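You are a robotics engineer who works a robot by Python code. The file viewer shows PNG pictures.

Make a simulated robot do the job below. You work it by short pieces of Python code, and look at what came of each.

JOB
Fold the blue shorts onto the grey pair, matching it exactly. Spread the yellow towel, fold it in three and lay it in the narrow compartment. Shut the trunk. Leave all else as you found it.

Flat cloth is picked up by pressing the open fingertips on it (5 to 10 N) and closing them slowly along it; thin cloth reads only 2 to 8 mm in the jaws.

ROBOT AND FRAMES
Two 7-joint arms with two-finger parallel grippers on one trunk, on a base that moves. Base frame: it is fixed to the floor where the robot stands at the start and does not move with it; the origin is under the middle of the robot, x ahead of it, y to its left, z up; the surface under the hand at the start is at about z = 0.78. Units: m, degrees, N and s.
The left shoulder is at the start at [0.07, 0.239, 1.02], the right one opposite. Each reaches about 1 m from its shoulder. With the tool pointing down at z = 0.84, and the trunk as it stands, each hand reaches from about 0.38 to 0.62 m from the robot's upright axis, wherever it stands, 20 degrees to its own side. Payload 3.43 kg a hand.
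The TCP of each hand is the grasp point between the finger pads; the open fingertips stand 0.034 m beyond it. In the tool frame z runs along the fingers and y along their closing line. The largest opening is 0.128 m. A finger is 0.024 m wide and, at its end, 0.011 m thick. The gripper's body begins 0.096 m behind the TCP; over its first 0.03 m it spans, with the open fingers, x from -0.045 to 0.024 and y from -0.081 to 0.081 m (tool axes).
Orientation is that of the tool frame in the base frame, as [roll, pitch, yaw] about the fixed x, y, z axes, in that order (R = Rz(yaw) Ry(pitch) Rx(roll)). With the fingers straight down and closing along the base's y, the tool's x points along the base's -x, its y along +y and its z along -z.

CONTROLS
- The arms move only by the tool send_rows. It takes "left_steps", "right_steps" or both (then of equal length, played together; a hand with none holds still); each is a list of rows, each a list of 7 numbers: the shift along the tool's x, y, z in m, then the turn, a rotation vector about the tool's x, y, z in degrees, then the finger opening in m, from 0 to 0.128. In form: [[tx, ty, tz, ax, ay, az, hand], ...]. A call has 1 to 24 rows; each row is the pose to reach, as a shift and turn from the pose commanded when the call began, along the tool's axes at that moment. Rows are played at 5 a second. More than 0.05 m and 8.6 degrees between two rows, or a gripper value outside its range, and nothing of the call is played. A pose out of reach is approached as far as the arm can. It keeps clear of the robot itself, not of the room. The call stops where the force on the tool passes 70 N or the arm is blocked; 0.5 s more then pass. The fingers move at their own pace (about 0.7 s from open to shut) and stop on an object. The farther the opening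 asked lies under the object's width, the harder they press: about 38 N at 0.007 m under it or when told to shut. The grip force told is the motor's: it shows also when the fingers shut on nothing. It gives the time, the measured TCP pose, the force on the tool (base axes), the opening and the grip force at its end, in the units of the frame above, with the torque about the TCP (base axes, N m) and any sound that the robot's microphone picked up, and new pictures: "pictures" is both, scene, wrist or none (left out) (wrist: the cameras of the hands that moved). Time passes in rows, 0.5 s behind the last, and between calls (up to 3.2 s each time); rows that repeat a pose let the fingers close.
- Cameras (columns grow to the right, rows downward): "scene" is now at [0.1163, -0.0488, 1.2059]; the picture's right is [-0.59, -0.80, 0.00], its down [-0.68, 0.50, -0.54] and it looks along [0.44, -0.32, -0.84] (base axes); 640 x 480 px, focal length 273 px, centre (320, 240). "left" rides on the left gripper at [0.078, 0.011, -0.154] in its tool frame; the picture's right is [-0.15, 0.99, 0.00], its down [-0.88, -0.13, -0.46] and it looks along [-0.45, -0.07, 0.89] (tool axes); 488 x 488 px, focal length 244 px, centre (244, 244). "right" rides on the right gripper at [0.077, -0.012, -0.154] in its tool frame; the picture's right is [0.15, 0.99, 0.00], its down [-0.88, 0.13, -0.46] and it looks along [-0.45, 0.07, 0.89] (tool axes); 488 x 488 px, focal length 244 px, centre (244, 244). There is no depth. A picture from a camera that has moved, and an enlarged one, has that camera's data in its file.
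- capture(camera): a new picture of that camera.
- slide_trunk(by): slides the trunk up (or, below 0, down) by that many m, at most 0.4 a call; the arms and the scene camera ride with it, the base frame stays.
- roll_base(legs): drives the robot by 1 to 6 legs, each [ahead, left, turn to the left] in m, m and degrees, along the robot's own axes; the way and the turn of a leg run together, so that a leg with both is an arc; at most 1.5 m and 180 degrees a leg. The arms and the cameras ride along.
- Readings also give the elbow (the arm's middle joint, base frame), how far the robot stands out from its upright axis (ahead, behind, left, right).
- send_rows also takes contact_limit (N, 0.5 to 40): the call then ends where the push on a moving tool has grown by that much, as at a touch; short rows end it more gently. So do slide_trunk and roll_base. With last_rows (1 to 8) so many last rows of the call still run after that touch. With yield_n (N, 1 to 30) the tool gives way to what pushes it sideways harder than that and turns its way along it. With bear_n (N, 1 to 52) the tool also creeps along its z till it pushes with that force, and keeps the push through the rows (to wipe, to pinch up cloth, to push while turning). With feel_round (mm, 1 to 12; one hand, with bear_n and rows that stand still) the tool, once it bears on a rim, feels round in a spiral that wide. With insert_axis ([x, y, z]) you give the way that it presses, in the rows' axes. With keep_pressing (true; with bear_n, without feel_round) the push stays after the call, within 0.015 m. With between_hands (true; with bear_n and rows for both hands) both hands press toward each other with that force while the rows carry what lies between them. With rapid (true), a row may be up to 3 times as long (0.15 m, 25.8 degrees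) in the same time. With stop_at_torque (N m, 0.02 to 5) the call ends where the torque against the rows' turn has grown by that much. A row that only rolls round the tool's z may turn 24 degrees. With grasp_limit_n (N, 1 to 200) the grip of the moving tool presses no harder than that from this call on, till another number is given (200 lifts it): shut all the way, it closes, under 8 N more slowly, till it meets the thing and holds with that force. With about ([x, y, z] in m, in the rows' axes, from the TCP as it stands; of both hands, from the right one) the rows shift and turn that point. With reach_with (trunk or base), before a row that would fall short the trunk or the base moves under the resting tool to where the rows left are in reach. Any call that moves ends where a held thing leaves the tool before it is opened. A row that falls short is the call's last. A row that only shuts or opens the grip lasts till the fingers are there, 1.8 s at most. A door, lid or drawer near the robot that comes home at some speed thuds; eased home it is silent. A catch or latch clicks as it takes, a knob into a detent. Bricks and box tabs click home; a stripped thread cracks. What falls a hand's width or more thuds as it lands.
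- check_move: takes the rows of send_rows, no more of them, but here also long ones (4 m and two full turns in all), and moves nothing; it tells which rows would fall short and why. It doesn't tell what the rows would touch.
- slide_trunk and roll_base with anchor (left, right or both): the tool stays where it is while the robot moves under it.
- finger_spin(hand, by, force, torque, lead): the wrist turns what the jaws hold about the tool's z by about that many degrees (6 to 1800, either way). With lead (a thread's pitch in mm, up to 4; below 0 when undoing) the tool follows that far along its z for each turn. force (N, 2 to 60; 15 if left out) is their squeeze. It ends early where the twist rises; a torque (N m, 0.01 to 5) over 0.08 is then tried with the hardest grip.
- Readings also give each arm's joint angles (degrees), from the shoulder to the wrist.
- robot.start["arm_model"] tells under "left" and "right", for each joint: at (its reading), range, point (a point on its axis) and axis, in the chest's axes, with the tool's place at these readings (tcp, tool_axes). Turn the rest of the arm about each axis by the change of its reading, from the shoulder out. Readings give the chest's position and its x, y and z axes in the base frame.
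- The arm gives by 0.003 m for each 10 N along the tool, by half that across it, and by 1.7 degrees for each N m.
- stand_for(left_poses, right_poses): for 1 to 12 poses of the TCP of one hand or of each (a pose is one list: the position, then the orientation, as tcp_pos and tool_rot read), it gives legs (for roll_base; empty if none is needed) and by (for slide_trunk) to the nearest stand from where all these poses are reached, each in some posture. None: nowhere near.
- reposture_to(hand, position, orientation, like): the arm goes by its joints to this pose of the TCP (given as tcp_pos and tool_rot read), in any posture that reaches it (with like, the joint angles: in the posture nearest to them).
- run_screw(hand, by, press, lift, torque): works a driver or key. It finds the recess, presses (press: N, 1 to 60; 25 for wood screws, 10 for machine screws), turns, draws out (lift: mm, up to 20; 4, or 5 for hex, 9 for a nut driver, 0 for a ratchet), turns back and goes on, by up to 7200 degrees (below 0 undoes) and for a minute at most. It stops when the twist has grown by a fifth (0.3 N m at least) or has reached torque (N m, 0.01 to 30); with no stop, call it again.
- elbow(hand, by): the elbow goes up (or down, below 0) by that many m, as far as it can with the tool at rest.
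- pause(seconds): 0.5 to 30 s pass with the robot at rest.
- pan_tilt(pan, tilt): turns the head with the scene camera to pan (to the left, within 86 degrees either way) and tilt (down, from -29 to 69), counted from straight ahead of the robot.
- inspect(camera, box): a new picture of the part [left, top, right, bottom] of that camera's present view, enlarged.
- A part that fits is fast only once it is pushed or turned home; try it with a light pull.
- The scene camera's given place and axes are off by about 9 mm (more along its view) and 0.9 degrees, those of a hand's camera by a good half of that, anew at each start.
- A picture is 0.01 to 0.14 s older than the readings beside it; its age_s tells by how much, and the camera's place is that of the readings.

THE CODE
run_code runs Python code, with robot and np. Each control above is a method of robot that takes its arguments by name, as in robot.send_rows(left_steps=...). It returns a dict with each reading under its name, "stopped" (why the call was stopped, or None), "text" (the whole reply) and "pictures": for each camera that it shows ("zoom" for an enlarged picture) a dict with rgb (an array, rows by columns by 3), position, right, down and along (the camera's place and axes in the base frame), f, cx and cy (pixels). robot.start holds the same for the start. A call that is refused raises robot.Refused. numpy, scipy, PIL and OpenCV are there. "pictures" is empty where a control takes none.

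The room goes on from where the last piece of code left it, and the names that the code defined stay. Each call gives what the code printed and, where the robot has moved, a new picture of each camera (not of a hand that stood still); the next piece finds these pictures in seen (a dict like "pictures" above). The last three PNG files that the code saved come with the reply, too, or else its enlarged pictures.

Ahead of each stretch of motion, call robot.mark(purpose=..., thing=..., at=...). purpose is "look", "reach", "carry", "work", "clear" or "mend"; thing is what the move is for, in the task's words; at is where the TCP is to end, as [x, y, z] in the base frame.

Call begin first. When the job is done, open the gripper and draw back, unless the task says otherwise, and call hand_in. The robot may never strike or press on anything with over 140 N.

Request:
begin()

```text
The code runs in /workdir/runs/start0.
t: 0.0
left_tcp_pos: [0.6477, -0.1218, 0.9347]
left_tool_rot: [-180.0, -0.1, -179.9]
left_ft_force: [0.0, 0.0, 0.0]
left_wrist_torque: [0.0, 0.0, 0.0]
left_opening: 0.128
left_gripper_force: 0.0
left_joint angles: [90.1, -8.4, -60.6, 61.0, 74.7, -115.3, 66.0]
left_elbow: [0.49, 0.149, 1.037]
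right_tcp_pos: [0.3793, -0.4682, 0.9766]
right_tool_rot: [179.9, -0.1, -180.0]
right_ft_force: [0.0, 0.0, 0.0]
right_wrist_torque: [0.0, 0.0, 0.0]
right_opening: 0.128
right_gripper_force: 0.1
right_joint angles: [114.2, 82.7, -80.7, 123.5, -67.6, 115.3, -133.9]
right_elbow: [0.147, -0.66, 1.06]
trunk travel left (down, up): [-0.5, 0.44]
robot x, y, heading: [0.0007, -0.0013, 0.0]
stands out: [0.7, 0.3, 0.3, 0.74]
chest position: [0.0037, -0.0025, 1.0195]
chest axes: [[1.0, 0.0, -0.0036], [0.0, 1.0, 0.0025], [0.0036, -0.0025, 1.0]]
head pan, tilt: [-36.4, 56.9]
at 0 s; pictures: scene, right, left
```

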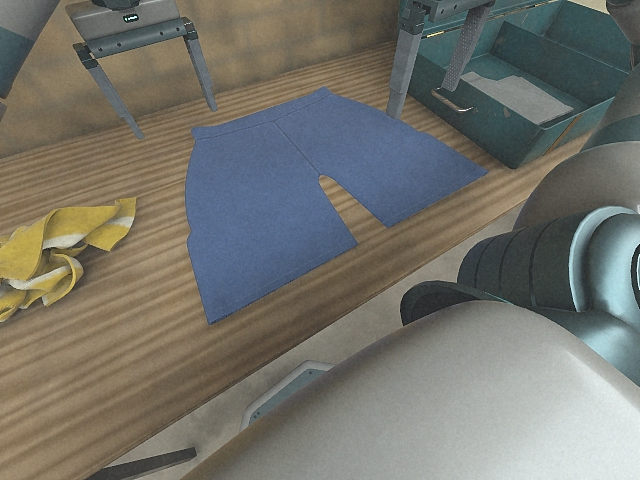

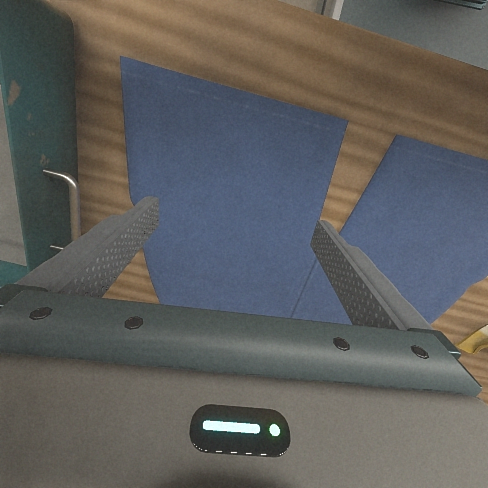

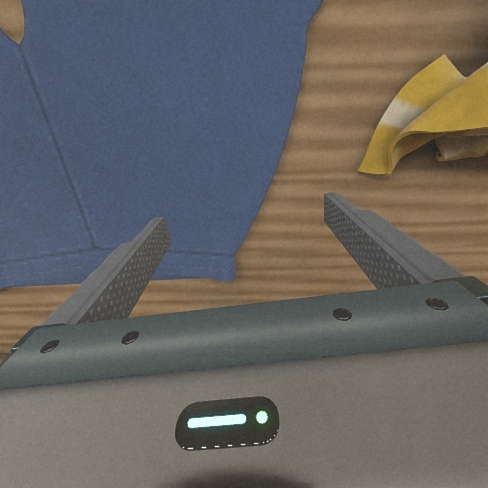

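```python
import numpy as np, cv2
from PIL import Image
print(robot.start.keys())
print({k:(v if k!='rgb' else None) for k,v in robot.start['pictures']['scene'].items()})
print(robot.start['arm_model'])
r=robot.inspect(camera='scene', box=[400,0,640,180])
print(r['text'])
r=robot.inspect(camera='scene', box=[0,160,200,340])
```

```text
dict_keys(['stopped', 'text', 't', 'left_tcp_pos', 'left_tool_rot', 'left_ft_force', 'left_wrist_torque', 'left_opening', 'left_gripper_force', 'left_joint angles', 'left_elbow', 'right_tcp_pos', 'right_tool_rot', 'right_ft_force', 'right_wrist_torque', 'right_opening', 'right_gripper_force', 'right_joint angles', 'right_elbow', 'trunk travel left (down, up)', 'robot x, y, heading', 'stands out', 'chest position', 'chest axes', 'head pan, tilt', 'pictures', 'arm_model'])
{'position': array([ 0.1163, -0.0488,  1.2059]), 'right': array([-5.938e-01, -8.046e-01,  1.000e-04]), 'down': array([-0.6759,  0.4987, -0.5426]), 'along': array([ 0.4365, -0.3223, -0.84  ]), 'f': 273.1, 'cx': 320.0, 'cy': 240.0, 'age_s': 0.035, 'rgb': None}
{'left': {'at': [90.09, -8.38, -60.56, 60.99, 74.69, -115.35, 66.03], 'range': [[-66.0, 170.0], [-23.0, 147.0], [-147.0, 147.0], [2.0, 144.0], [-164.0, 164.0], [-115.0, 115.0], [-172.0, 172.0]], 'point': [[0.0663, 0.1658, 0.0002], [0.0663, 0.242, 0.0], [0.1935, 0.2232, 0.0007], [0.4859, 0.1514, 0.0185], [0.5557, 0.0722, 0.0575], [0.6396, -0.1162, 0.1568], [0.6399, -0.1164, 0.1018]], 'axis': [[0.0, -1.0, 0.0025], [-0.0052, 0.0025, 1.0], [-0.9893, 0.1458, -0.0055], [-0.0671, -0.4884, -0.8701], [-0.3665, 0.8231, -0.4338], [-0.9128, -0.4084, -0.0038], [-0.006, 0.0041, 1.0]], 'slides': [False, False, False, False, False, False, False], 'tcp': [0.641, -0.1172, -0.0792], 'tool_axes': [[-1.0, -0.0024, -0.006], [-0.0023, 1.0,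 -0.0042], [0.006, -0.0041, -1.0]]}, 'right': {'at': [114.17, 82.7, -80.74, 123.47, -67.6, 115.31, -133.89], 'range': [[-66.0, 170.0], [-23.0, 147.0], [-147.0, 147.0], [2.0, 144.0], [-164.0, 164.0], [-115.0, 115.0], [-172.0, 172.0]], 'point': [[0.0663, -0.1607, 0.001], [0.0663, -0.2369, 0.0012], [0.0812, -0.3644, 0.0083], [0.1429, -0.6576, 0.0427], [0.2281, -0.612, 0.1003], [0.3711, -0.4626, 0.1984], [0.3713, -0.4628, 0.1434]], 'axis': [[0.0, -1.0, 0.0025], [0.4128, -0.0023, -0.9108], [0.1158, -0.9918, 0.0549], [-0.5528, -0.0184, 0.8331], [0.6245, 0.6528, 0.4288], [-0.7207, 0.6932, -0.0055], [0.0049, -0.0029, -1.0]], 'slides': [False, False, False, False, False, False, False], 'tcp': [0.3722, -0.4633, -0.0376], 'tool_axes': [[-1.0, -0.0001, -0.0049], [0.0, 1.0, -0.0029], [0.0049, -0.0029, -1.0]]}}
2.67 times; it has an f, cx and cy of its own
at 0 s; pictures: 002_zoom.png, 003_zoom.png
```

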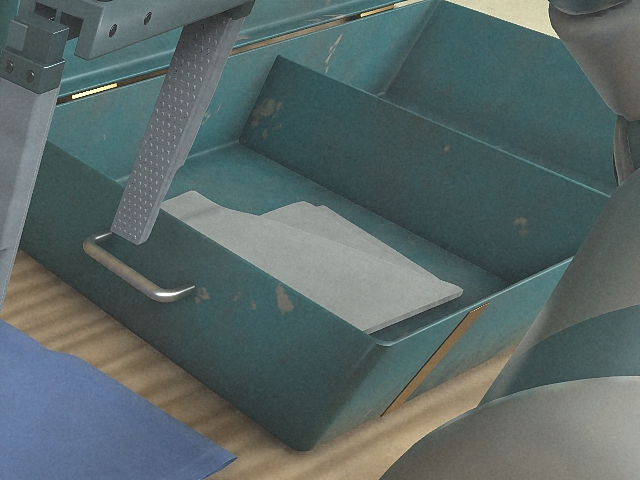

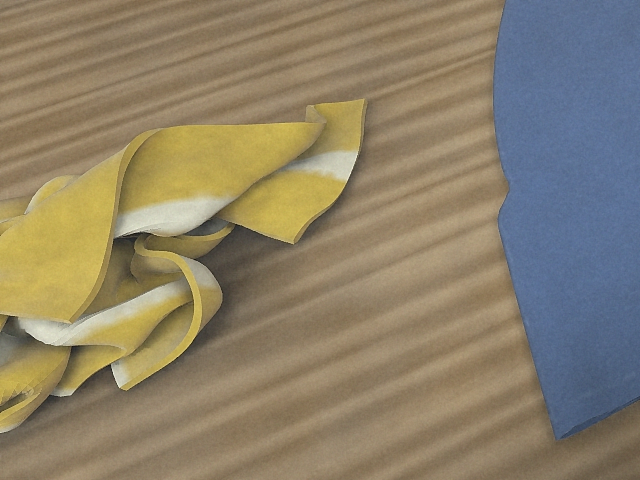

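```python
import pickle, os
from scipy.spatial.transform import Rotation as Rot
P={}
P['s0']=robot.start['pictures']['scene']; P['l0']=robot.start['pictures']['left']; P['r0']=robot.start['pictures']['right']
def ray(p,u,v):
    d=np.array(p['along'])+np.array(p['right'])*(u-p['cx'])/p['f']+np.array(p['down'])*(v-p['cy'])/p['f']
    return d/np.linalg.norm(d)
def onz(p,u,v,z=0.78):
    d=ray(p,u,v); o=np.array(p['position']); return o+d*(z-o[2])/d[2]
def proj(p,X):
    d=np.array(X)-np.array(p['position']); w=d@np.array(p['along'])
    return np.stack([p['cx']+p['f']*(d@np.array(p['right']))/w, p['cy']+p['f']*(d@np.array(p['down']))/w],-1)
def tri(obs):
    A=np.zeros((3,3)); b=np.zeros(3)
    for p,u,v in obs:
        d=ray(p,u,v); M=np.eye(3)-np.outer(d,d); A+=M; b+=M@np.array(p['position'])
    X=np.linalg.solve(A,b)
    return X,[np.round(proj(p,X)-[u,v],1) for p,u,v in obs]
def save(p,name,scale=1):
    im=Image.fromarray(p['rgb'] if isinstance(p,dict) else p)
    if scale!=1: im=im.resize((int(im.width*scale),int(im.height*scale)),Image.LANCZOS)
    im.save(name)
np.set_printoptions(precision=4,suppress=True)
robot.mark(purpose='look',thing='trunk and towel',at=[0.3793,-0.4682,0.9766])
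r=robot.pan_tilt(pan=-62,tilt=35); P['s1']=r['pictures']['scene']; save(P['s1'],'a.png',1.5)
r=robot.pan_tilt(pan=10,tilt=48); P['s2']=r['pictures']['scene']; save(P['s2'],'b.png',1.5)
print(r['text'])
```

```text
t: 3.1
left_tcp_pos: [0.6478, -0.122, 0.9346]
left_tool_rot: [179.9, -0.1, -179.9]
left_ft_force: [0.2, 0.1, -0.2]
left_wrist_torque: [-0.03, 0.03, 0.01]
left_opening: 0.128
left_gripper_force: 0.1
left_joint angles: [90.1, -8.5, -60.6, 60.8, 74.7, -115.4, 66.0]
left_elbow: [0.49, 0.148, 1.037]
right_tcp_pos: [0.3796, -0.4687, 0.9763]
right_tool_rot: [179.8, -0.2, -180.0]
right_ft_force: [-0.3, 0.1, -0.3]
right_wrist_torque: [0.0, -0.04, 0.01]
right_opening: 0.128
right_gripper_force: 0.0
right_joint angles: [114.1, 82.7, -80.8, 123.4, -67.6, 115.3, -134.0]
right_elbow: [0.147, -0.66, 1.06]
trunk travel left (down, up): [-0.5, 0.44]
robot x, y, heading: [0.0007, -0.0013, 0.0]
stands out: [0.7, 0.3, 0.3, 0.74]
chest position: [0.0037, -0.0025, 1.0195]
chest axes: [[1.0, 0.0, -0.0036], [0.0, 1.0, 0.0025], [0.0036, -0.0025, 1.0]]
head pan, tilt: [9.9, 48.0]
at 3 s; pictures: scene, a.png, b.png
```

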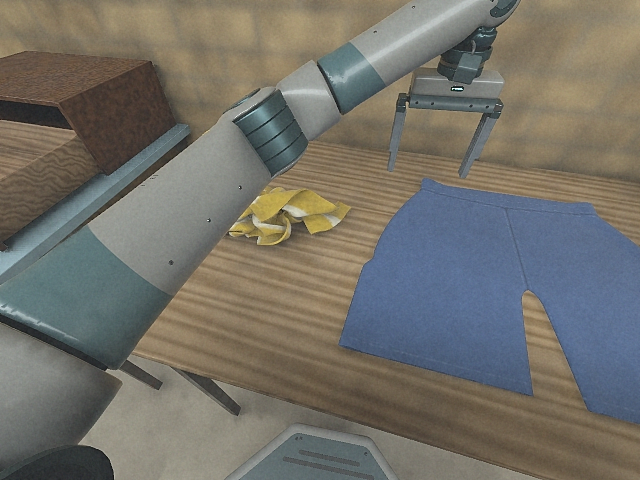

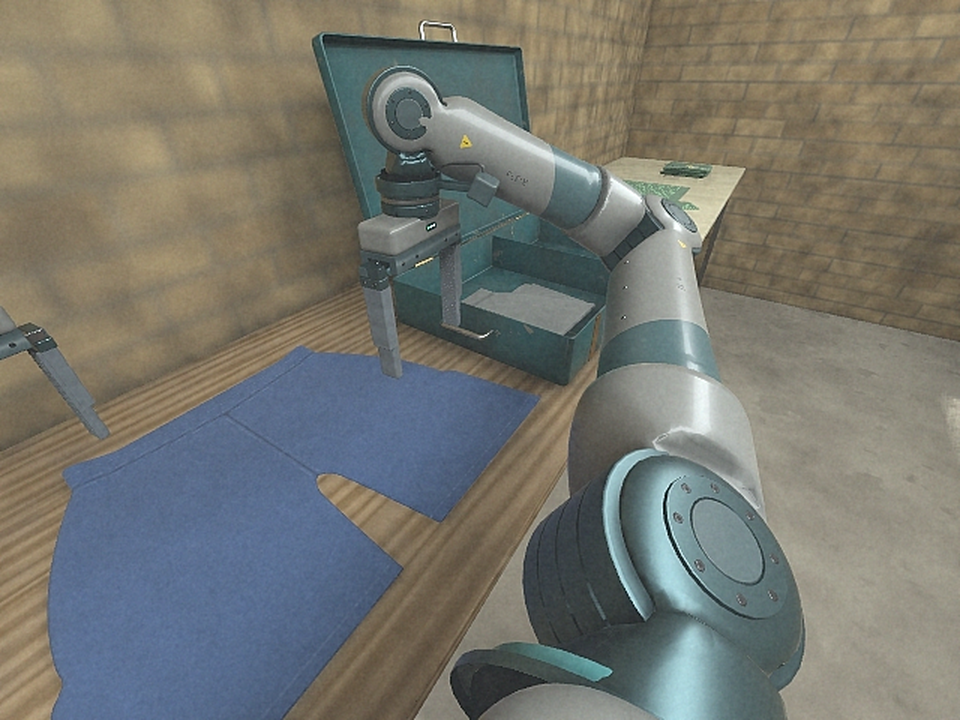

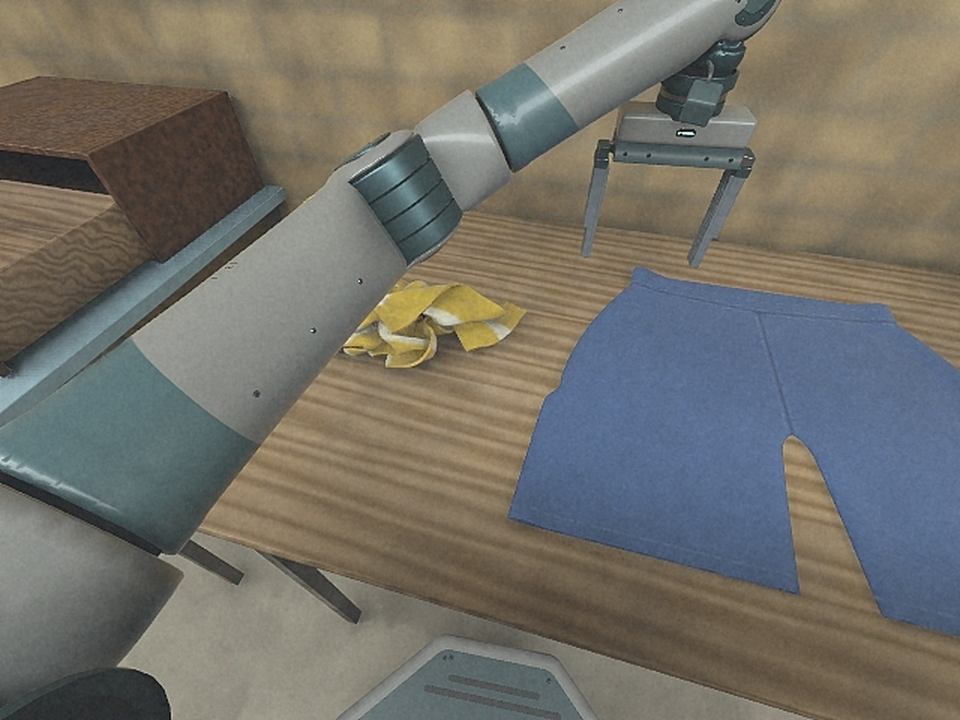

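```python
def ortho(p,xr=(0.1,1.0),yr=(-1.3,0.6),z=0.78,res=0.002,grid=0.1,lab=True):
    xs=np.arange(xr[1],xr[0],-res); ys=np.arange(yr[1],yr[0],-res)
    Y,X=np.meshgrid(ys,xs)
    pts=np.stack([X,Y,np.full_like(X,z)],-1)
    d=pts-np.array(p['position']); w=d@np.array(p['along'])
    uv=proj(p,pts.reshape(-1,3)).reshape(X.shape+(2,)).astype(np.float32)
    uv[w<0.01]=-10
    im=cv2.remap(np.ascontiguousarray(p['rgb']),uv[...,0]-0.5,uv[...,1]-0.5,cv2.INTER_CUBIC)
    if grid:
        ov=im.copy()
        for x in np.arange(np.ceil(xr[0]/grid)*grid,xr[1]+1e-6,grid):
            r_=int(round((xr[1]-x)/res)); cv2.line(ov,(0,r_),(im.shape[1],r_),(255,255,255),1)
        for y in np.arange(np.ceil(yr[0]/grid)*grid,yr[1]+1e-6,grid):
            c=int(round((yr[1]-y)/res)); cv2.line(ov,(c,0),(c,im.shape[0]),(255,255,255),1)
        im=cv2.addWeighted(ov,0.3,im,0.7,0)
        for x in np.arange(np.ceil(xr[0]/grid)*grid,xr[1]+1e-6,grid):
            r_=int(round((xr[1]-x)/res)); cv2.putText(im,'%.2f'%x,(2,r_-2),0,0.4,(255,60,60),1)
        for y in np.arange(np.ceil(yr[0]/grid)*grid,yr[1]+1e-6,grid):
            c=int(round((yr[1]-y)/res)); cv2.putText(im,'%.2f'%y,(c+2,12),0,0.4,(255,60,60),1)
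    return im
save(ortho(P['s0']),'a.png'); save(ortho(P['s2']),'b.png'); save(ortho(P['s1']),'c.png')
# triangulation checks
print('crotch',tri([(P['s0'],321,175),(P['r0'],318,258),(P['l0'],20,45)]))
print('waist L',tri([(P['s0'],192,127),(P['l0'],234,281)]))
print('hem R outer',tri([(P['s0'],488,172),(P['r0'],120,57)]))
print('hem R inner',tri([(P['s0'],388,228),(P['r0'],348,121)]))
print('hem L inner',tri([(P['s0'],358,244),(P['r0'],397,135)]))
```

```text
crotch (array([ 0.4784, -0.3234,  0.7782]), [array([ 1.6, -2.4]), array([ 3.7, -3.7]), array([5.4, 8. ])])
waist L (array([ 0.7752, -0.1522,  0.7981]), [array([ 1.2, -0.5]), array([ 2. , -0.2])])
hem R outer (array([ 0.2609, -0.6323,  0.7715]), [array([2. , 0.2]), array([2.2, 4. ])])
hem R inner (array([ 0.2847, -0.3419,  0.7678]), [array([1.2, 0.6]), array([0.2, 2.1])])
hem L inner (array([ 0.2914, -0.2702,  0.7677]), [array([1.2, 0.8]), array([0.1, 2.1])])
at 3 s; pictures: a.png, b.png, c.png
```

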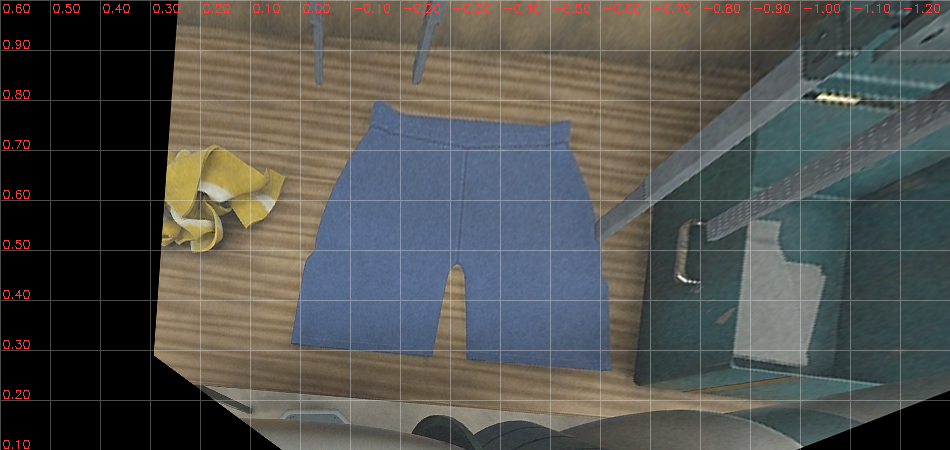

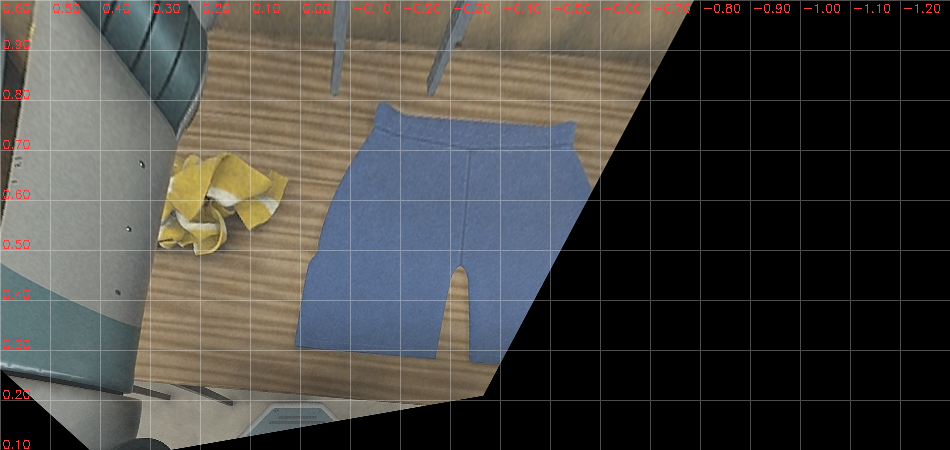

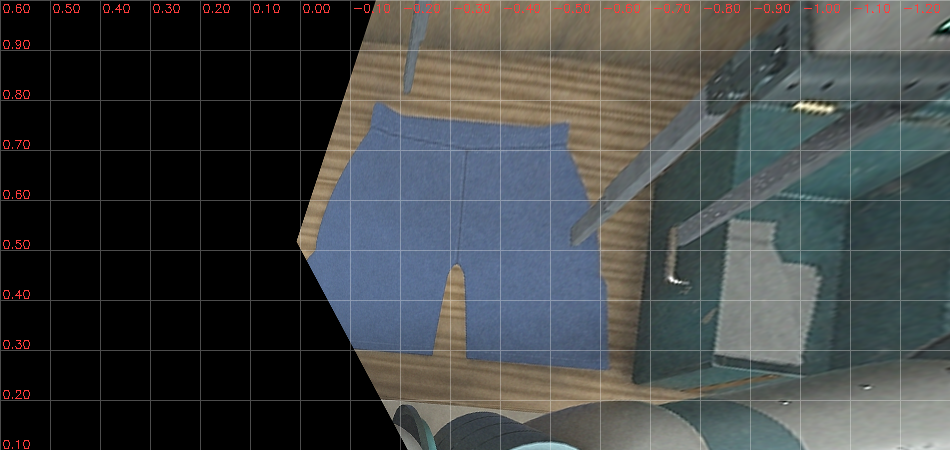

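```python
z=robot.inspect(camera='scene', box=[215,160,375,280]); P['tz0']=z['pictures']['zoom']
robot.mark(purpose='look',thing='grey pair',at=[0.3793,-0.4682,0.9766])
r=robot.pan_tilt(pan=-66,tilt=35); P['s3']=r['pictures']['scene']
z=robot.inspect(camera='scene', box=[275,170,395,260]); P['gz0']=z['pictures']['zoom']
z=robot.inspect(camera='scene', box=[180,0,480,280]); P['gz1']=z['pictures']['zoom']
```

```text
at 5 s; pictures: scene, 007_zoom.png, 009_zoom.png, 010_zoom.png
```

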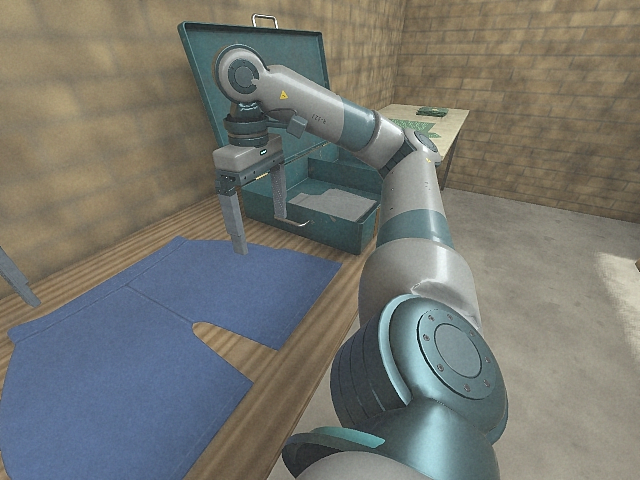

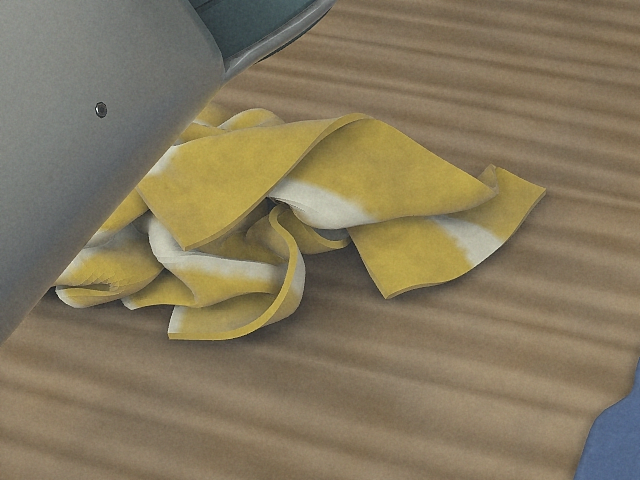

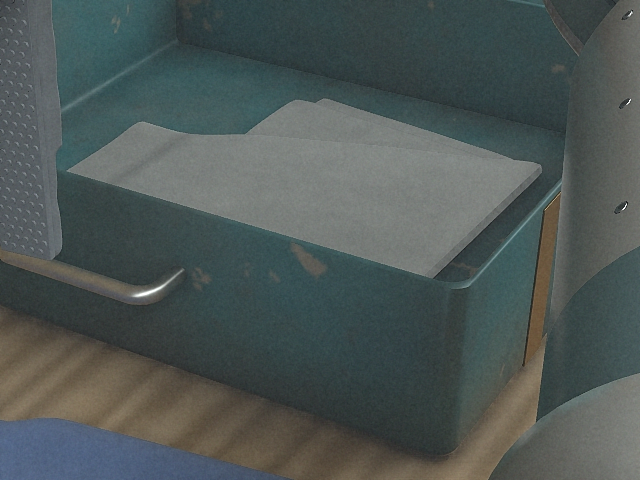

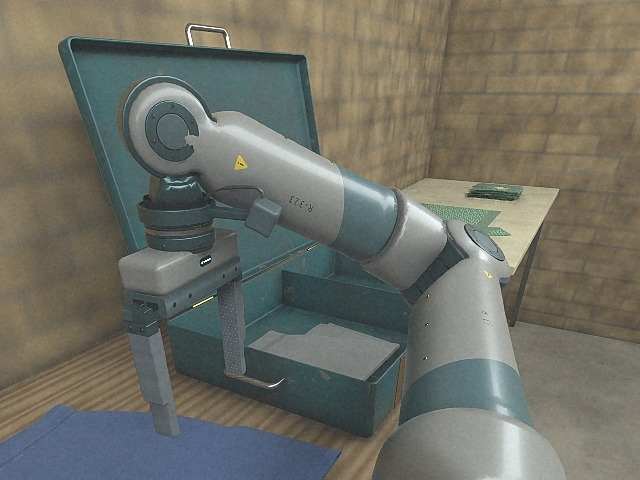

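```python
from scipy.optimize import least_squares
AM=robot.start['arm_model']
def fk(side,q,full=False):
    m=AM[side]; R=np.eye(3); t=np.zeros(3); pts=[]
    for i in range(7):
        a=np.array(m['axis'][i]); a=a/np.linalg.norm(a); p=np.array(m['point'][i])
        pts.append(R@p+t)
        Ri=Rot.from_rotvec(a*np.radians(q[i]-m['at'][i])).as_matrix()
        t=R@(p-Ri@p)+t; R=R@Ri
    T=np.array(m['tool_axes']).T
    if full: return R@np.array(m['tcp'])+t, R@T, np.array(pts)
    return R@np.array(m['tcp'])+t, R@T
print(fk('left',AM['left']['at'],True))
for nm,(u,v) in dict(hemLo=(209,324),hemLi=(358,244),hemRi=(388,228),hemRo=(488,172),wL=(192,127),wR=(325,87),crotch=(321,175)).items():
    print(nm,onz(P['s0'],u,v,0.78))
print('edge',onz(P['s0'],100,473),onz(P['s0'],520,203),onz(P['s2'],135,353),onz(P['s2'],500,466))
print('base front',onz(P['s2'],295,424,0.25),onz(P['s2'],370,436,0.25))
print('legs',onz(P['s2'],240,413,0),onz(P['s2'],161,388,0))
save(ortho(P['l0'],xr=(0.3,0.9),yr=(-0.6,0.3),res=0.001),'a.png')
save(ortho(P['r0'],xr=(0.1,0.7),yr=(-0.9,0.1),res=0.001),'b.png')
save(ortho(P['gz0'],xr=(0.1,0.7),yr=(-1.2,-0.6),res=0.001,z=0.80,grid=0.05),'c.png')
import importlib
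for m in ['mujoco','numba','torch','jax','matplotlib','skimage']:
    print(m, importlib.util.find_spec(m) is not None)
```

```text
(array([ 0.641 , -0.1172, -0.0792]), array([[-1.    , -0.0023,  0.006 ],
       [-0.0024,  1.    , -0.0041],
       [-0.006 , -0.0042, -1.    ]]), array([[ 0.0663,  0.1658,  0.0002],
       [ 0.0663,  0.242 ,  0.    ],
       [ 0.1935,  0.2232,  0.0007],
       [ 0.4859,  0.1514,  0.0185],
       [ 0.5557,  0.0722,  0.0575],
       [ 0.6396, -0.1162,  0.1568],
       [ 0.6399, -0.1164,  0.1018]]))
hemLo [0.3151 0.0181 0.78  ]
hemLi [ 0.2891 -0.2632  0.78  ]
hemRi [ 0.2824 -0.333   0.78  ]
hemRo [ 0.261  -0.6177  0.78  ]
wL [ 0.8044 -0.1537  0.78  ]
wR [ 0.7554 -0.5386  0.78  ]
crotch [ 0.4729 -0.3148  0.78  ]
edge [0.2268 0.1968 0.78  ] [ 0.1681 -0.5929  0.78  ] [0.2421 0.3269 0.78  ] [ 0.1947 -0.2032  0.78  ]
base front [0.2583 0.1108 0.25  ] [ 0.2671 -0.1101  0.25  ]
legs [0.2872 0.3518 0.    ] [0.315  0.6979 0.    ]
mujoco True
numba False
torch False
jax False
matplotlib False
skimage False
at 5 s; pictures: a.png, b.png, c.png
```

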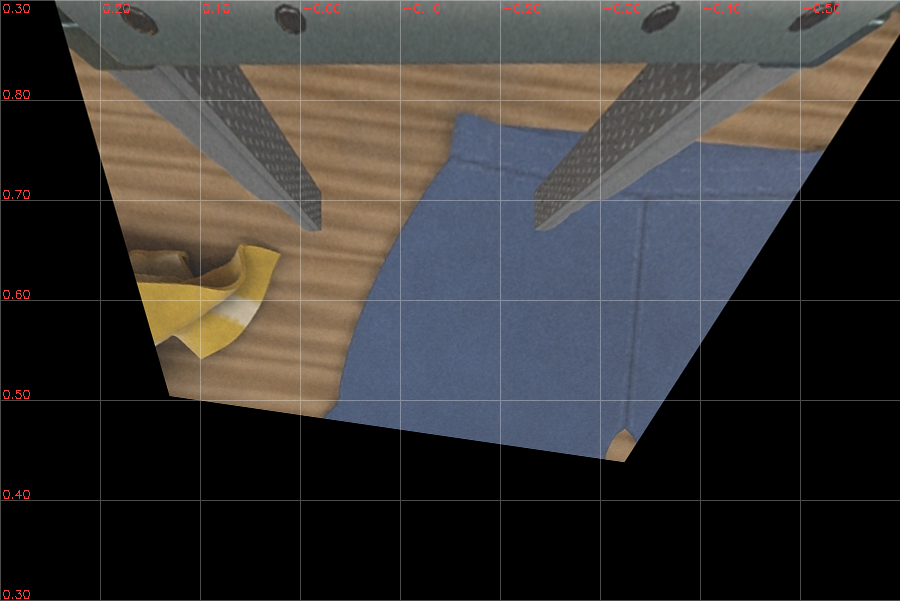

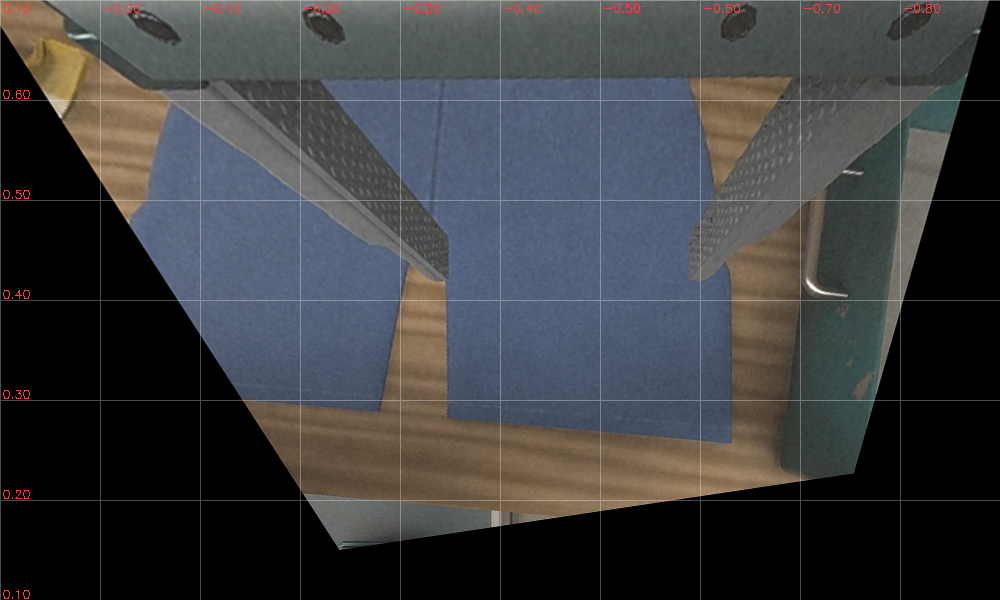

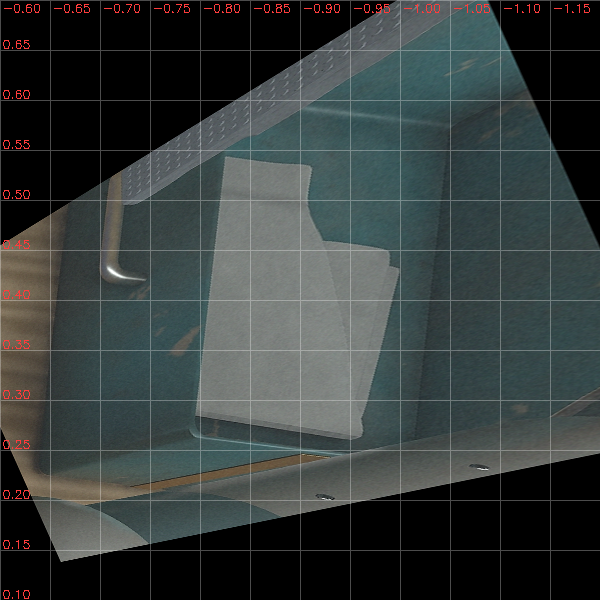

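```python
def rodr(a,th):
    K=np.array([[0,-a[2],a[1]],[a[2],0,-a[0]],[-a[1],a[0],0]]); return np.eye(3)+np.sin(th)*K+(1-np.cos(th))*K@K
MD={s:dict(ax=np.array([np.array(a)/np.linalg.norm(a) for a in AM[s]['axis']]),pt=np.array(AM[s]['point']),at=np.array(AM[s]['at']),rg=np.array(AM[s]['range']),tcp=np.array(AM[s]['tcp']),T=np.array(AM[s]['tool_axes']).T) for s in AM}
def fkj(side,q):
    m=MD[side]; R=np.eye(3); t=np.zeros(3); pts=np.zeros((7,3)); axs=np.zeros((7,3))
    for i in range(7):
        pts[i]=R@m['pt'][i]+t; axs[i]=R@m['ax'][i]
        Ri=rodr(m['ax'][i],np.radians(q[i]-m['at'][i])); t=R@(m['pt'][i]-Ri@m['pt'][i])+t; R=R@Ri
    p=R@m['tcp']+t
    J=np.vstack([np.cross(axs,p-pts).T,axs.T])
    return p,R@m['T'],pts,J
def ik(side,p,R,q0,it=60,cen=0.0):
    m=MD[side]; q=np.array(q0,float); lo,hi=m['rg'][:,0]+2,m['rg'][:,1]-2; q=np.clip(q,lo,hi)
    for k in range(it):
        pp,RR,pts,J=fkj(side,q)
        e=np.r_[p-pp,0.3*Rot.from_matrix(R@RR.T).as_rotvec()]
        if np.linalg.norm(e)<5e-4 and (cen==0 or k>15): break
        J=J.copy(); J[3:]*=0.3; W=np.ones(7)
        for _ in range(3):
            Jw=J*W; Ji=Jw.T@np.linalg.inv(Jw@Jw.T+1e-4*np.eye(6)); dq=Ji@e
            if cen:
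                u=(q-(lo+hi)/2)/((hi-lo)/2); g=-cen*u**5*W; dq=dq+(np.eye(7)-Ji@Jw)@g
            dq=np.degrees(dq); s=min(1,15/max(1e-9,np.abs(dq).max())); dq*=s
            bad=((q+dq<lo)&(q<=lo+1e-6))|((q+dq>hi)&(q>=hi-1e-6))
            if not (bad&(W>0)).any(): break
            W[bad]=0
        q=np.clip(q+dq,lo,hi)
    pp,RR,pts,J=fkj(side,q)
    return q,np.linalg.norm(np.r_[p-pp,0.3*Rot.from_matrix(R@RR.T).as_rotvec()]),pts
def Rz(d): return Rot.from_euler('z',d,degrees=True).as_matrix()
def Rx(d): return Rot.from_euler('x',d,degrees=True).as_matrix()
def Ry(d): return Rot.from_euler('y',d,degrees=True).as_matrix()
DOWN=np.diag([-1.,1,-1])
def segd(a,b,c,d):
    t=np.linspace(0,1,12)[:,None]; A=a+(b-a)*t; B=c+(d-c)*t
    return np.linalg.norm(A[:,None]-B[None],axis=-1).min()
def simpath(stand,pathL,pathR,qL=None,qR=None,verbose=False,cen=0.3):
    bx,by,hd,h=stand; C=np.array([bx,by,h]); Rb=Rz(hd)
    q={'left':np.array(qL if qL is not None else AM['left']['at']),'right':np.array(qR if qR is not None else AM['right']['at'])}
    worst=0; dmin=9; out=[]
    n=len(pathL) if pathL else len(pathR)
    for i in range(n):
        S={}
        for s,path in (('left',pathL),('right',pathR)):
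            if not path: continue
            p,R=path[i]; pl=Rb.T@(p-C); q[s],e,pts=ik(s,pl,Rb.T@R,q[s],cen=cen); worst=max(worst,e)
            S[s]=[pts[1],pts[3],pts[5],pl-0.1*(Rb.T@R)[:,2]]
            if verbose: print(i,s,np.round(q[s]),round(e,4),'elbow',np.round(Rb@pts[3]+C,2))
        if len(S)==2:
            d=min(segd(S['left'][a],S['left'][a+1],S['right'][b],S['right'][b+1]) for a in range(3) for b in range(3)); dmin=min(dmin,d)
    return worst,dmin,q
def foldpath(P0,P1,H,n=7,lean=30,yaw=-5):
    out=[]
    for s in np.linspace(0,1,n):
        p=np.array(P0)+(np.array(P1)-np.array(P0))*s; p[2]+=H*(1-abs(2*s-1))
        out.append((p,Rz(yaw)@Rx(lean*s)@DOWN))
    return out
far=foldpath([0.765,-0.18,0.815],[0.735,-0.52,0.82],0.15); near=foldpath([0.33,-0.01,0.815],[0.28,-0.6,0.82],0.26)
res=[]
import itertools,time
t0=time.time()
for bx,by,hd,h in itertools.product([-0.08,0.0],[-0.1,-0.2,-0.3,-0.4],[-5,-25],[1.1,1.25]):
    w,d,_=simpath((bx,by+0,hd,h),far,near); res.append((round(w,3),round(d,3),'Lfar',bx,by,hd,h))
for bx,by,hd,h in itertools.product([-0.08,0.0],[-0.3,-0.4,-0.5],[-5,15],[1.1,1.25]):
    w,d,_=simpath((bx-0.02,by,hd,h),near,far); res.append((round(w,3),round(d,3),'Rfar',bx,by,hd,h))
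print(time.time()-t0)
for x in sorted(res,key=lambda x:(x[0],-x[1]))[:30]: print(x)
```

```text
14.006629467010498
(np.float64(0.092), np.float64(0.103), 'Rfar', 0.0, -0.5, 15, 1.25)
(np.float64(0.093), np.float64(0.066), 'Rfar', 0.0, -0.3, -5, 1.25)
(np.float64(0.096), np.float64(0.154), 'Lfar', 0.0, -0.2, -25, 1.25)
(np.float64(0.103), np.float64(0.07), 'Rfar', 0.0, -0.3, -5, 1.1)
(np.float64(0.104), np.float64(0.055), 'Rfar', 0.0, -0.4, -5, 1.1)
(np.float64(0.109), np.float64(0.059), 'Rfar', 0.0, -0.5, 15, 1.1)
(np.float64(0.11), np.float64(0.07), 'Rfar', -0.08, -0.4, 15, 1.25)
(np.float64(0.111), np.float64(0.083), 'Rfar', 0.0, -0.4, 15, 1.25)
(np.float64(0.115), np.float64(0.108), 'Lfar', -0.08, -0.2, -25, 1.1)
(np.float64(0.115), np.float64(0.104), 'Rfar', 0.0, -0.4, -5, 1.25)
(np.float64(0.124), np.float64(0.131), 'Rfar', -0.08, -0.4, 15, 1.1)
(np.float64(0.135), np.float64(0.049), 'Rfar', -0.08, -0.5, 15, 1.1)
(np.float64(0.135), np.float64(0.039), 'Rfar', 0.0, -0.4, 15, 1.1)
(np.float64(0.137), np.float64(0.031), 'Rfar', -0.08, -0.3, -5, 1.1)
(np.float64(0.138), np.float64(0.133), 'Lfar', 0.0, -0.2, -25, 1.1)
(np.float64(0.145), np.float64(0.112), 'Lfar', -0.08, -0.2, -25, 1.25)
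(np.float64(0.148), np.float64(0.03), 'Rfar', -0.08, -0.4, -5, 1.1)
(np.float64(0.149), np.float64(0.114), 'Lfar', 0.0, -0.1, -25, 1.1)
(np.float64(0.161), np.float64(0.085), 'Rfar', -0.08, -0.5, 15, 1.25)
(np.float64(0.164), np.float64(0.056), 'Rfar', -0.08, -0.4, -5, 1.25)
(np.float64(0.166), np.float64(0.103), 'Lfar', 0.0, -0.3, -25, 1.1)
(np.float64(0.169), np.float64(0.08), 'Rfar', 0.0, -0.5, -5, 1.1)
(np.float64(0.171), np.float64(0.041), 'Rfar', -0.08, -0.3, -5, 1.25)
(np.float64(0.175), np.float64(0.133), 'Rfar', 0.0, -0.5, -5, 1.25)
(np.float64(0.176), np.float64(0.021), 'Lfar', -0.08, -0.4, -5, 1.1)
(np.float64(0.186), np.float64(0.166), 'Lfar', 0.0, -0.1, -25, 1.25)
(np.float64(0.187), np.float64(0.146), 'Rfar', 0.0, -0.3, 15, 1.25)
(np.float64(0.19), np.float64(0.073), 'Lfar', -0.08, -0.1, -25, 1.1)
(np.float64(0.191), np.float64(0.029), 'Rfar', -0.08, -0.3, 15, 1.25)
(np.float64(0.192), np.float64(0.063), 'Lfar', 0.0, -0.4, -5, 1.1)
at 5 s; pictures: none, as the robot has not moved
```

```python
rng=np.random.default_rng(0)
def ikm(side,p,R,seeds=None,n=3):
    m=MD[side]; best=None
    S=(seeds or [])+[m['at']]+[rng.uniform(m['rg'][:,0]*0.8,m['rg'][:,1]*0.8) for _ in range(n)]
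    for q0 in S:
        q,e,pts=ik(side,p,R,q0,it=40)
        if best is None or e<best[1]: best=(q,e,pts)
        if e<1e-3: break
    return best
t0=time.time()
for h in [1.02,1.15,1.28,1.4]:
    print('h',h,' y: 0.7 .. -0.5')
    for x in [0.85,0.8,0.75,0.7,0.6,0.5,0.4,0.3,0.2]:
        row=''; last=[]
        for y in np.arange(0.7,-0.51,-0.1):
            q,e,pts=ikm('left',np.array([x,y,0.815-h]),DOWN,last,n=1)
            if e<2e-3: last=[q]
            row+=' #' if e<2e-3 else ' .'
        print('%.2f'%x,row)
print(time.time()-t0)
w,d,_=simpath((0,-0.2,-25,1.25),far,near,verbose=True)
```

```text
h 1.02  y: 0.7 .. -0.5
0.85  . . . . . . . . . . . . .
0.80  . . . # # # # . . . . . .
0.75  . . # # # # # # # . . . .
0.70  . # # # # # # # # . . . .
0.60  # # # # # # # # # # . . .
0.50  # # # # # # # # # # . . .
0.40  # # # # # # # # # # . . .
0.30  # # # . . . . # # # . . .
0.20  # # . . . . . . # . . . .
h 1.15  y: 0.7 .. -0.5
0.85  . . . . . . . . . . . . .
0.80  . . . # # # # . . . . . .
0.75  . . # # # # # # . . . . .
0.70  . # # # # # # # # . . . .
0.60  # # # # # # # # # # . . .
0.50  # # # # # # # # # # . . .
0.40  # # # # # # # # # # . . .
0.30  # # # . . . . # # # . . .
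0.20  # # . . . . . . # # . . .
h 1.28  y: 0.7 .. -0.5
0.85  . . . . . . . . . . . . .
0.80  . . . . . # . . . . . . .
0.75  . . # # # # # # . . . . .
0.70  . # # # # # # # # . . . .
0.60  # # # # # # # # # # . . .
0.50  # # # # # # # # # # . . .
0.40  # # # # # # # # # # . . .
0.30  # # # # # # # # # # . . .
0.20  # # # . . . . # # # . . .
h 1.4  y: 0.7 .. -0.5
0.85  . . . . . . . . . . . . .
0.80  . . . . . . . . . . . . .
0.75  . . . . # # . . . . . . .
0.70  . . # # # # # # . . . . .
0.60  . # # # # # # # # . . . .
0.50  # # # # # # # # # # . . .
0.40  # # # # # # # # # # . . .
0.30  # # # # # # # # # # . . .
0.20  # # # # # # # # # # . . .
12.034400224685669
0 left [ 65.  40. -77.  73.  73. -82.  52.] 0.0 elbow [0.56 0.08 1.11]
0 right [  33.  -21.  -86.   91. -139.  113.  -89.] 0.0898 elbow [ 0.23 -0.37  0.93]
1 left [ 76.  33. -88.  71.  78. -85.  59.] 0.0 elbow [0.58 0.02 1.16]
1 right [  78.  -18. -101.  111. -105.   82.  -69.] 0.0001 elbow [ 0.38 -0.46  1.16]
2 left [ 84.  25. -95.  66.  83. -90.  62.] 0.0 elbow [ 0.59 -0.04  1.2 ]
2 right [ 92.  -2. -97. 128. -96.  74. -69.] 0.0001 elbow [ 0.37 -0.58  1.26]
3 left [  89.   14. -100.   55.   88.  -95.   61.] 0.0 elbow [ 0.58 -0.12  1.24]
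3 right [100.  17. -89. 137. -83.  70. -80.] 0.0001 elbow [ 0.29 -0.7   1.33]
4 left [ 83.  -1. -96.  30.  79. -97.  52.] 0.0001 elbow [ 0.53 -0.23  1.19]
4 right [ 85.  37. -92. 140. -94.  70. -98.] 0.0001 elbow [ 0.19 -0.81  1.22]
5 left [ 78. -17. -91.   4.  67. -94.  43.] 0.0401 elbow [ 0.45 -0.32  1.16]
5 right [  69.   54.  -89.  132.  -96.   65. -126.] 0.0 elbow [ 0.05 -0.85  1.15]
6 left [ 74. -21. -92.   4.  62. -94.  47.] 0.096 elbow [ 0.43 -0.33  1.15]
6 right [  54.   62.  -82.  115.  -87.   61. -156.] 0.0001 elbow [-0.02 -0.85  1.12]
at 5 s; pictures: none, as the robot has not moved
```

```python
def height_over(p,u,v,xy):
    d=ray(p,u,v); o=np.array(p['position']); t=((np.array(xy[:2])-o[:2])@d[:2])/(d[:2]@d[:2]); return o+t*d
g=P['gz0']; b=onz(g,448,457,0.78); print('corner bottom',b,'top',height_over(g,462,287,b))
print('tri top corner',tri([(g,462,287),(P['r0'],20,0)]))
print('handle near base',tri([(g,183,271),(P['r0'],44,172)]))
g1=P['gz1']
bb=onz(g1,177,371,0.78); print('back-left bottom',bb,height_over(g1,168,322,bb))
for nm,uv in dict(div_back=(283,271),right_back=(336,253),backleft=(168,322)).items(): print(nm,onz(g1,*uv,0.905))
from PIL import ImageEnhance
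res=[]
def margin(side,q):
    rg=MD[side]['rg']; return np.minimum(q-rg[:,0],rg[:,1]-q).min()
t0=time.time()
far=foldpath([0.755,-0.185,0.815],[0.725,-0.50,0.82],0.14,lean=0); near=foldpath([0.335,-0.02,0.815],[0.285,-0.585,0.82],0.26,lean=0)
for bx,by,hd,h in itertools.product([0.0],[0.1,0.05,0,-0.05,-0.1],[-15,-25,-35,-45],[1.15,1.25,1.32]):
    w,d,_=simpath((bx,by,hd,h),far[:3],near[:3]); res.append((round(w,3),round(d,3),'start',bx,by,hd,h))
for x in sorted(res,key=lambda x:(x[0],-x[1]))[:12]: print(x)
res=[]
for bx,by,hd,h in itertools.product([-0.02],[-0.2,-0.3,-0.4],[-15,-25,-35,-45],[1.15,1.25,1.32]):
    w,d,_=simpath((bx,by,hd,h),far[3:],near[3:]); res.append((round(w,3),round(d,3),'end',bx,by,hd,h))
for x in sorted(res,key=lambda x:(x[0],-x[1]))[:14]: print(x)
print(time.time()-t0)
```

```text
corner bottom [ 0.2331 -0.6646  0.78  ] top [ 0.235  -0.6642  0.8809]
tri top corner (array([ 0.2405, -0.6692,  0.8735]), [array([-9.6,  5.7]), array([-7.6, -8.5])])
handle near base (array([ 0.3968, -0.7081,  0.8263]), [array([ 8.9, -1.7]), array([3.4, 3.7])])
back-left bottom [ 0.637  -0.7124  0.78  ] [ 0.6375 -0.712   0.8825]
div_back [ 0.5403 -0.9886  0.905 ]
right_back [ 0.4821 -1.1572  0.905 ]
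backleft [ 0.6033 -0.6731  0.905 ]
(np.float64(0.0), np.float64(0.252), 'start', 0.0, 0.1, -45, 1.32)
(np.float64(0.0), np.float64(0.248), 'start', 0.0, 0.05, -45, 1.32)
(np.float64(0.0), np.float64(0.24), 'start', 0.0, 0.1, -45, 1.25)
(np.float64(0.0), np.float64(0.238), 'start', 0.0, 0, -45, 1.32)
(np.float64(0.0), np.float64(0.229), 'start', 0.0, 0.05, -35, 1.32)
(np.float64(0.0), np.float64(0.227), 'start', 0.0, 0, -35, 1.32)
(np.float64(0.0), np.float64(0.227), 'start', 0.0, -0.05, -45, 1.32)
(np.float64(0.0), np.float64(0.226), 'start', 0.0, 0.05, -45, 1.25)
(np.float64(0.0), np.float64(0.222), 'start', 0.0, 0.1, -45, 1.15)
(np.float64(0.0), np.float64(0.221), 'start', 0.0, 0.05, -35, 1.25)
(np.float64(0.0), np.float64(0.219), 'start', 0.0, -0.05, -35, 1.32)
(np.float64(0.0), np.float64(0.209), 'start', 0.0, 0, -35, 1.25)
(np.float64(0.0), np.float64(0.266), 'end', -0.02, -0.2, -35, 1.15)
(np.float64(0.0), np.float64(0.265), 'end', -0.02, -0.2, -35, 1.25)
(np.float64(0.0), np.float64(0.263), 'end', -0.02, -0.2, -35, 1.32)
(np.float64(0.0), np.float64(0.24), 'end', -0.02, -0.2, -45, 1.15)
(np.float64(0.0), np.float64(0.238), 'end', -0.02, -0.2, -45, 1.25)
(np.float64(0.0), np.float64(0.238), 'end', -0.02, -0.2, -45, 1.32)
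(np.float64(0.0), np.float64(0.216), 'end', -0.02, -0.3, -25, 1.15)
(np.float64(0.0), np.float64(0.215), 'end', -0.02, -0.3, -25, 1.25)
(np.float64(0.0), np.float64(0.213), 'end', -0.02, -0.3, -25, 1.32)
(np.float64(0.0), np.float64(0.192), 'end', -0.02, -0.3, -35, 1.15)
(np.float64(0.0), np.float64(0.191), 'end', -0.02, -0.3, -35, 1.25)
(np.float64(0.0), np.float64(0.19), 'end', -0.02, -0.3, -35, 1.32)
(np.float64(0.0), np.float64(0.165), 'end', -0.02, -0.4, -15, 1.15)
(np.float64(0.0), np.float64(0.164), 'end', -0.02, -0.4, -15, 1.25)
8.126320600509644
at 5 s; pictures: none, as the robot has not moved
```

```python
S={}
def upd(r):
    S.update({k:v for k,v in r.items() if k not in('pictures',)}); return r
def brief(r):
    upd(r)
    print('t',r['t'],'stopped:',r['stopped'])
    for s in('left','right'):
        print(s,'p',np.array(r[s+'_tcp_pos']),'rot',r[s+'_tool_rot'],'F',r[s+'_ft_force'],'open',r[s+'_opening'],'grip',r[s+'_gripper_force'],'q',r[s+'_joint angles'])
    print('base',r['robot x, y, heading'],'chest',r['chest position'])
    known=('t:','left_','right_','trunk travel','robot x','stands out','chest','head pan')
    for l in r['text'].split('\n'):
        if not l.startswith(known): print('  >',l)
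robot.mark(purpose='reach',thing='blue shorts',at=[0.755,-0.185,0.815])
r=robot.slide_trunk(by=0.27); upd(r)
r=robot.roll_base(legs=[[0,0,-35]]); brief(r)
r=robot.pan_tilt(pan=-5,tilt=52); upd(r); P['s4']=r['pictures']['scene']; save(P['s4'],'a.png',1.5)
```

```text
t 11.3 stopped: None
left p [ 0.4628 -0.4706  1.2042] rot [179.9, -0.2, 145.2] F [-0.3, 0.3, 0.1] open 0.128 grip 0.0 q [90.0, -8.3, -60.5, 61.2, 74.7, -115.5, 66.1]
right p [ 0.0441 -0.6012  1.2468] rot [179.9, -0.2, 145.1] F [0.0, 0.2, -0.2] open 0.128 grip 0.0 q [114.4, 82.7, -80.9, 123.5, -67.4, 115.3, -133.8]
base [0.0011, 0.0034, -34.7] chest [0.003, -0.005, 1.2893]
at 13 s; pictures: scene, right, left, a.png
```

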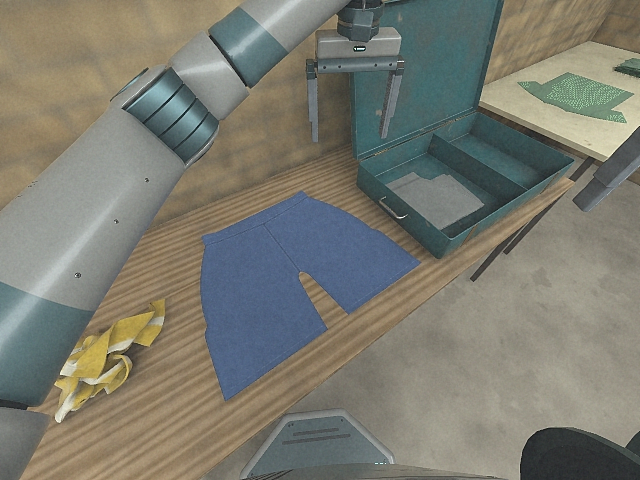

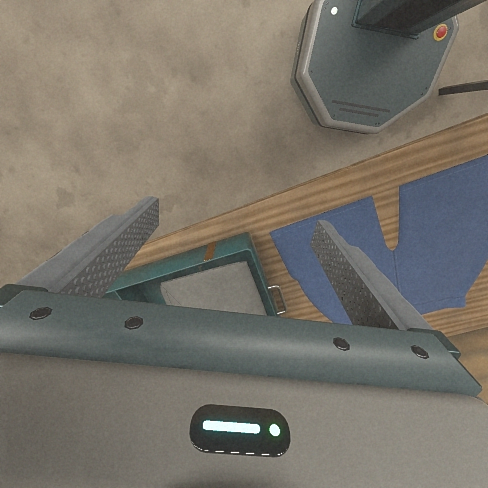

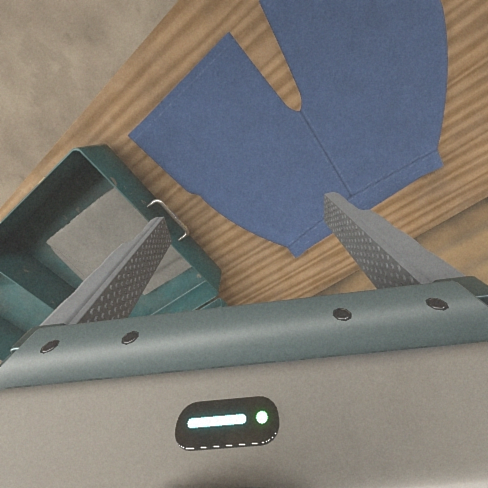

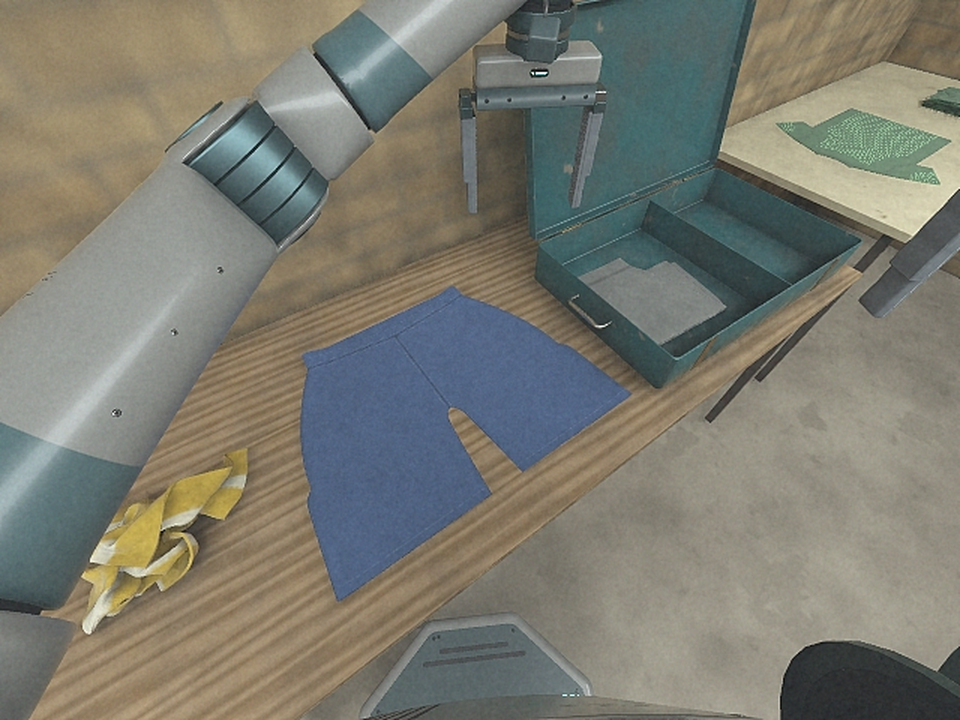

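```python
P['l1']=seen['left']; P['r1']=seen['right']
def zoom(cam,box,key=None):
    z=robot.inspect(camera=cam,box=[int(b) for b in box])['pictures']['zoom']
    if key: P[key]=z
    return z
def stretch(im,lo=1,hi=99):
    a=im.astype(float); l,h=np.percentile(a,lo),np.percentile(a,hi); return np.clip((a-l)/(h-l)*255,0,255).astype(np.uint8)
zoom('scene',[370,150,502,249],'gz2'); zoom('left',[30,140,230,340],'gz3'); zoom('right',[150,220,290,360],'gz4')
save(stretch(P['gz2']['rgb']),'a.png',1.5); save(stretch(P['gz3']['rgb']),'b.png',1.6); save(stretch(P['gz4']['rgb']),'c.png',1.5)
```

```text
at 13 s; pictures: a.png, b.png, c.png
```

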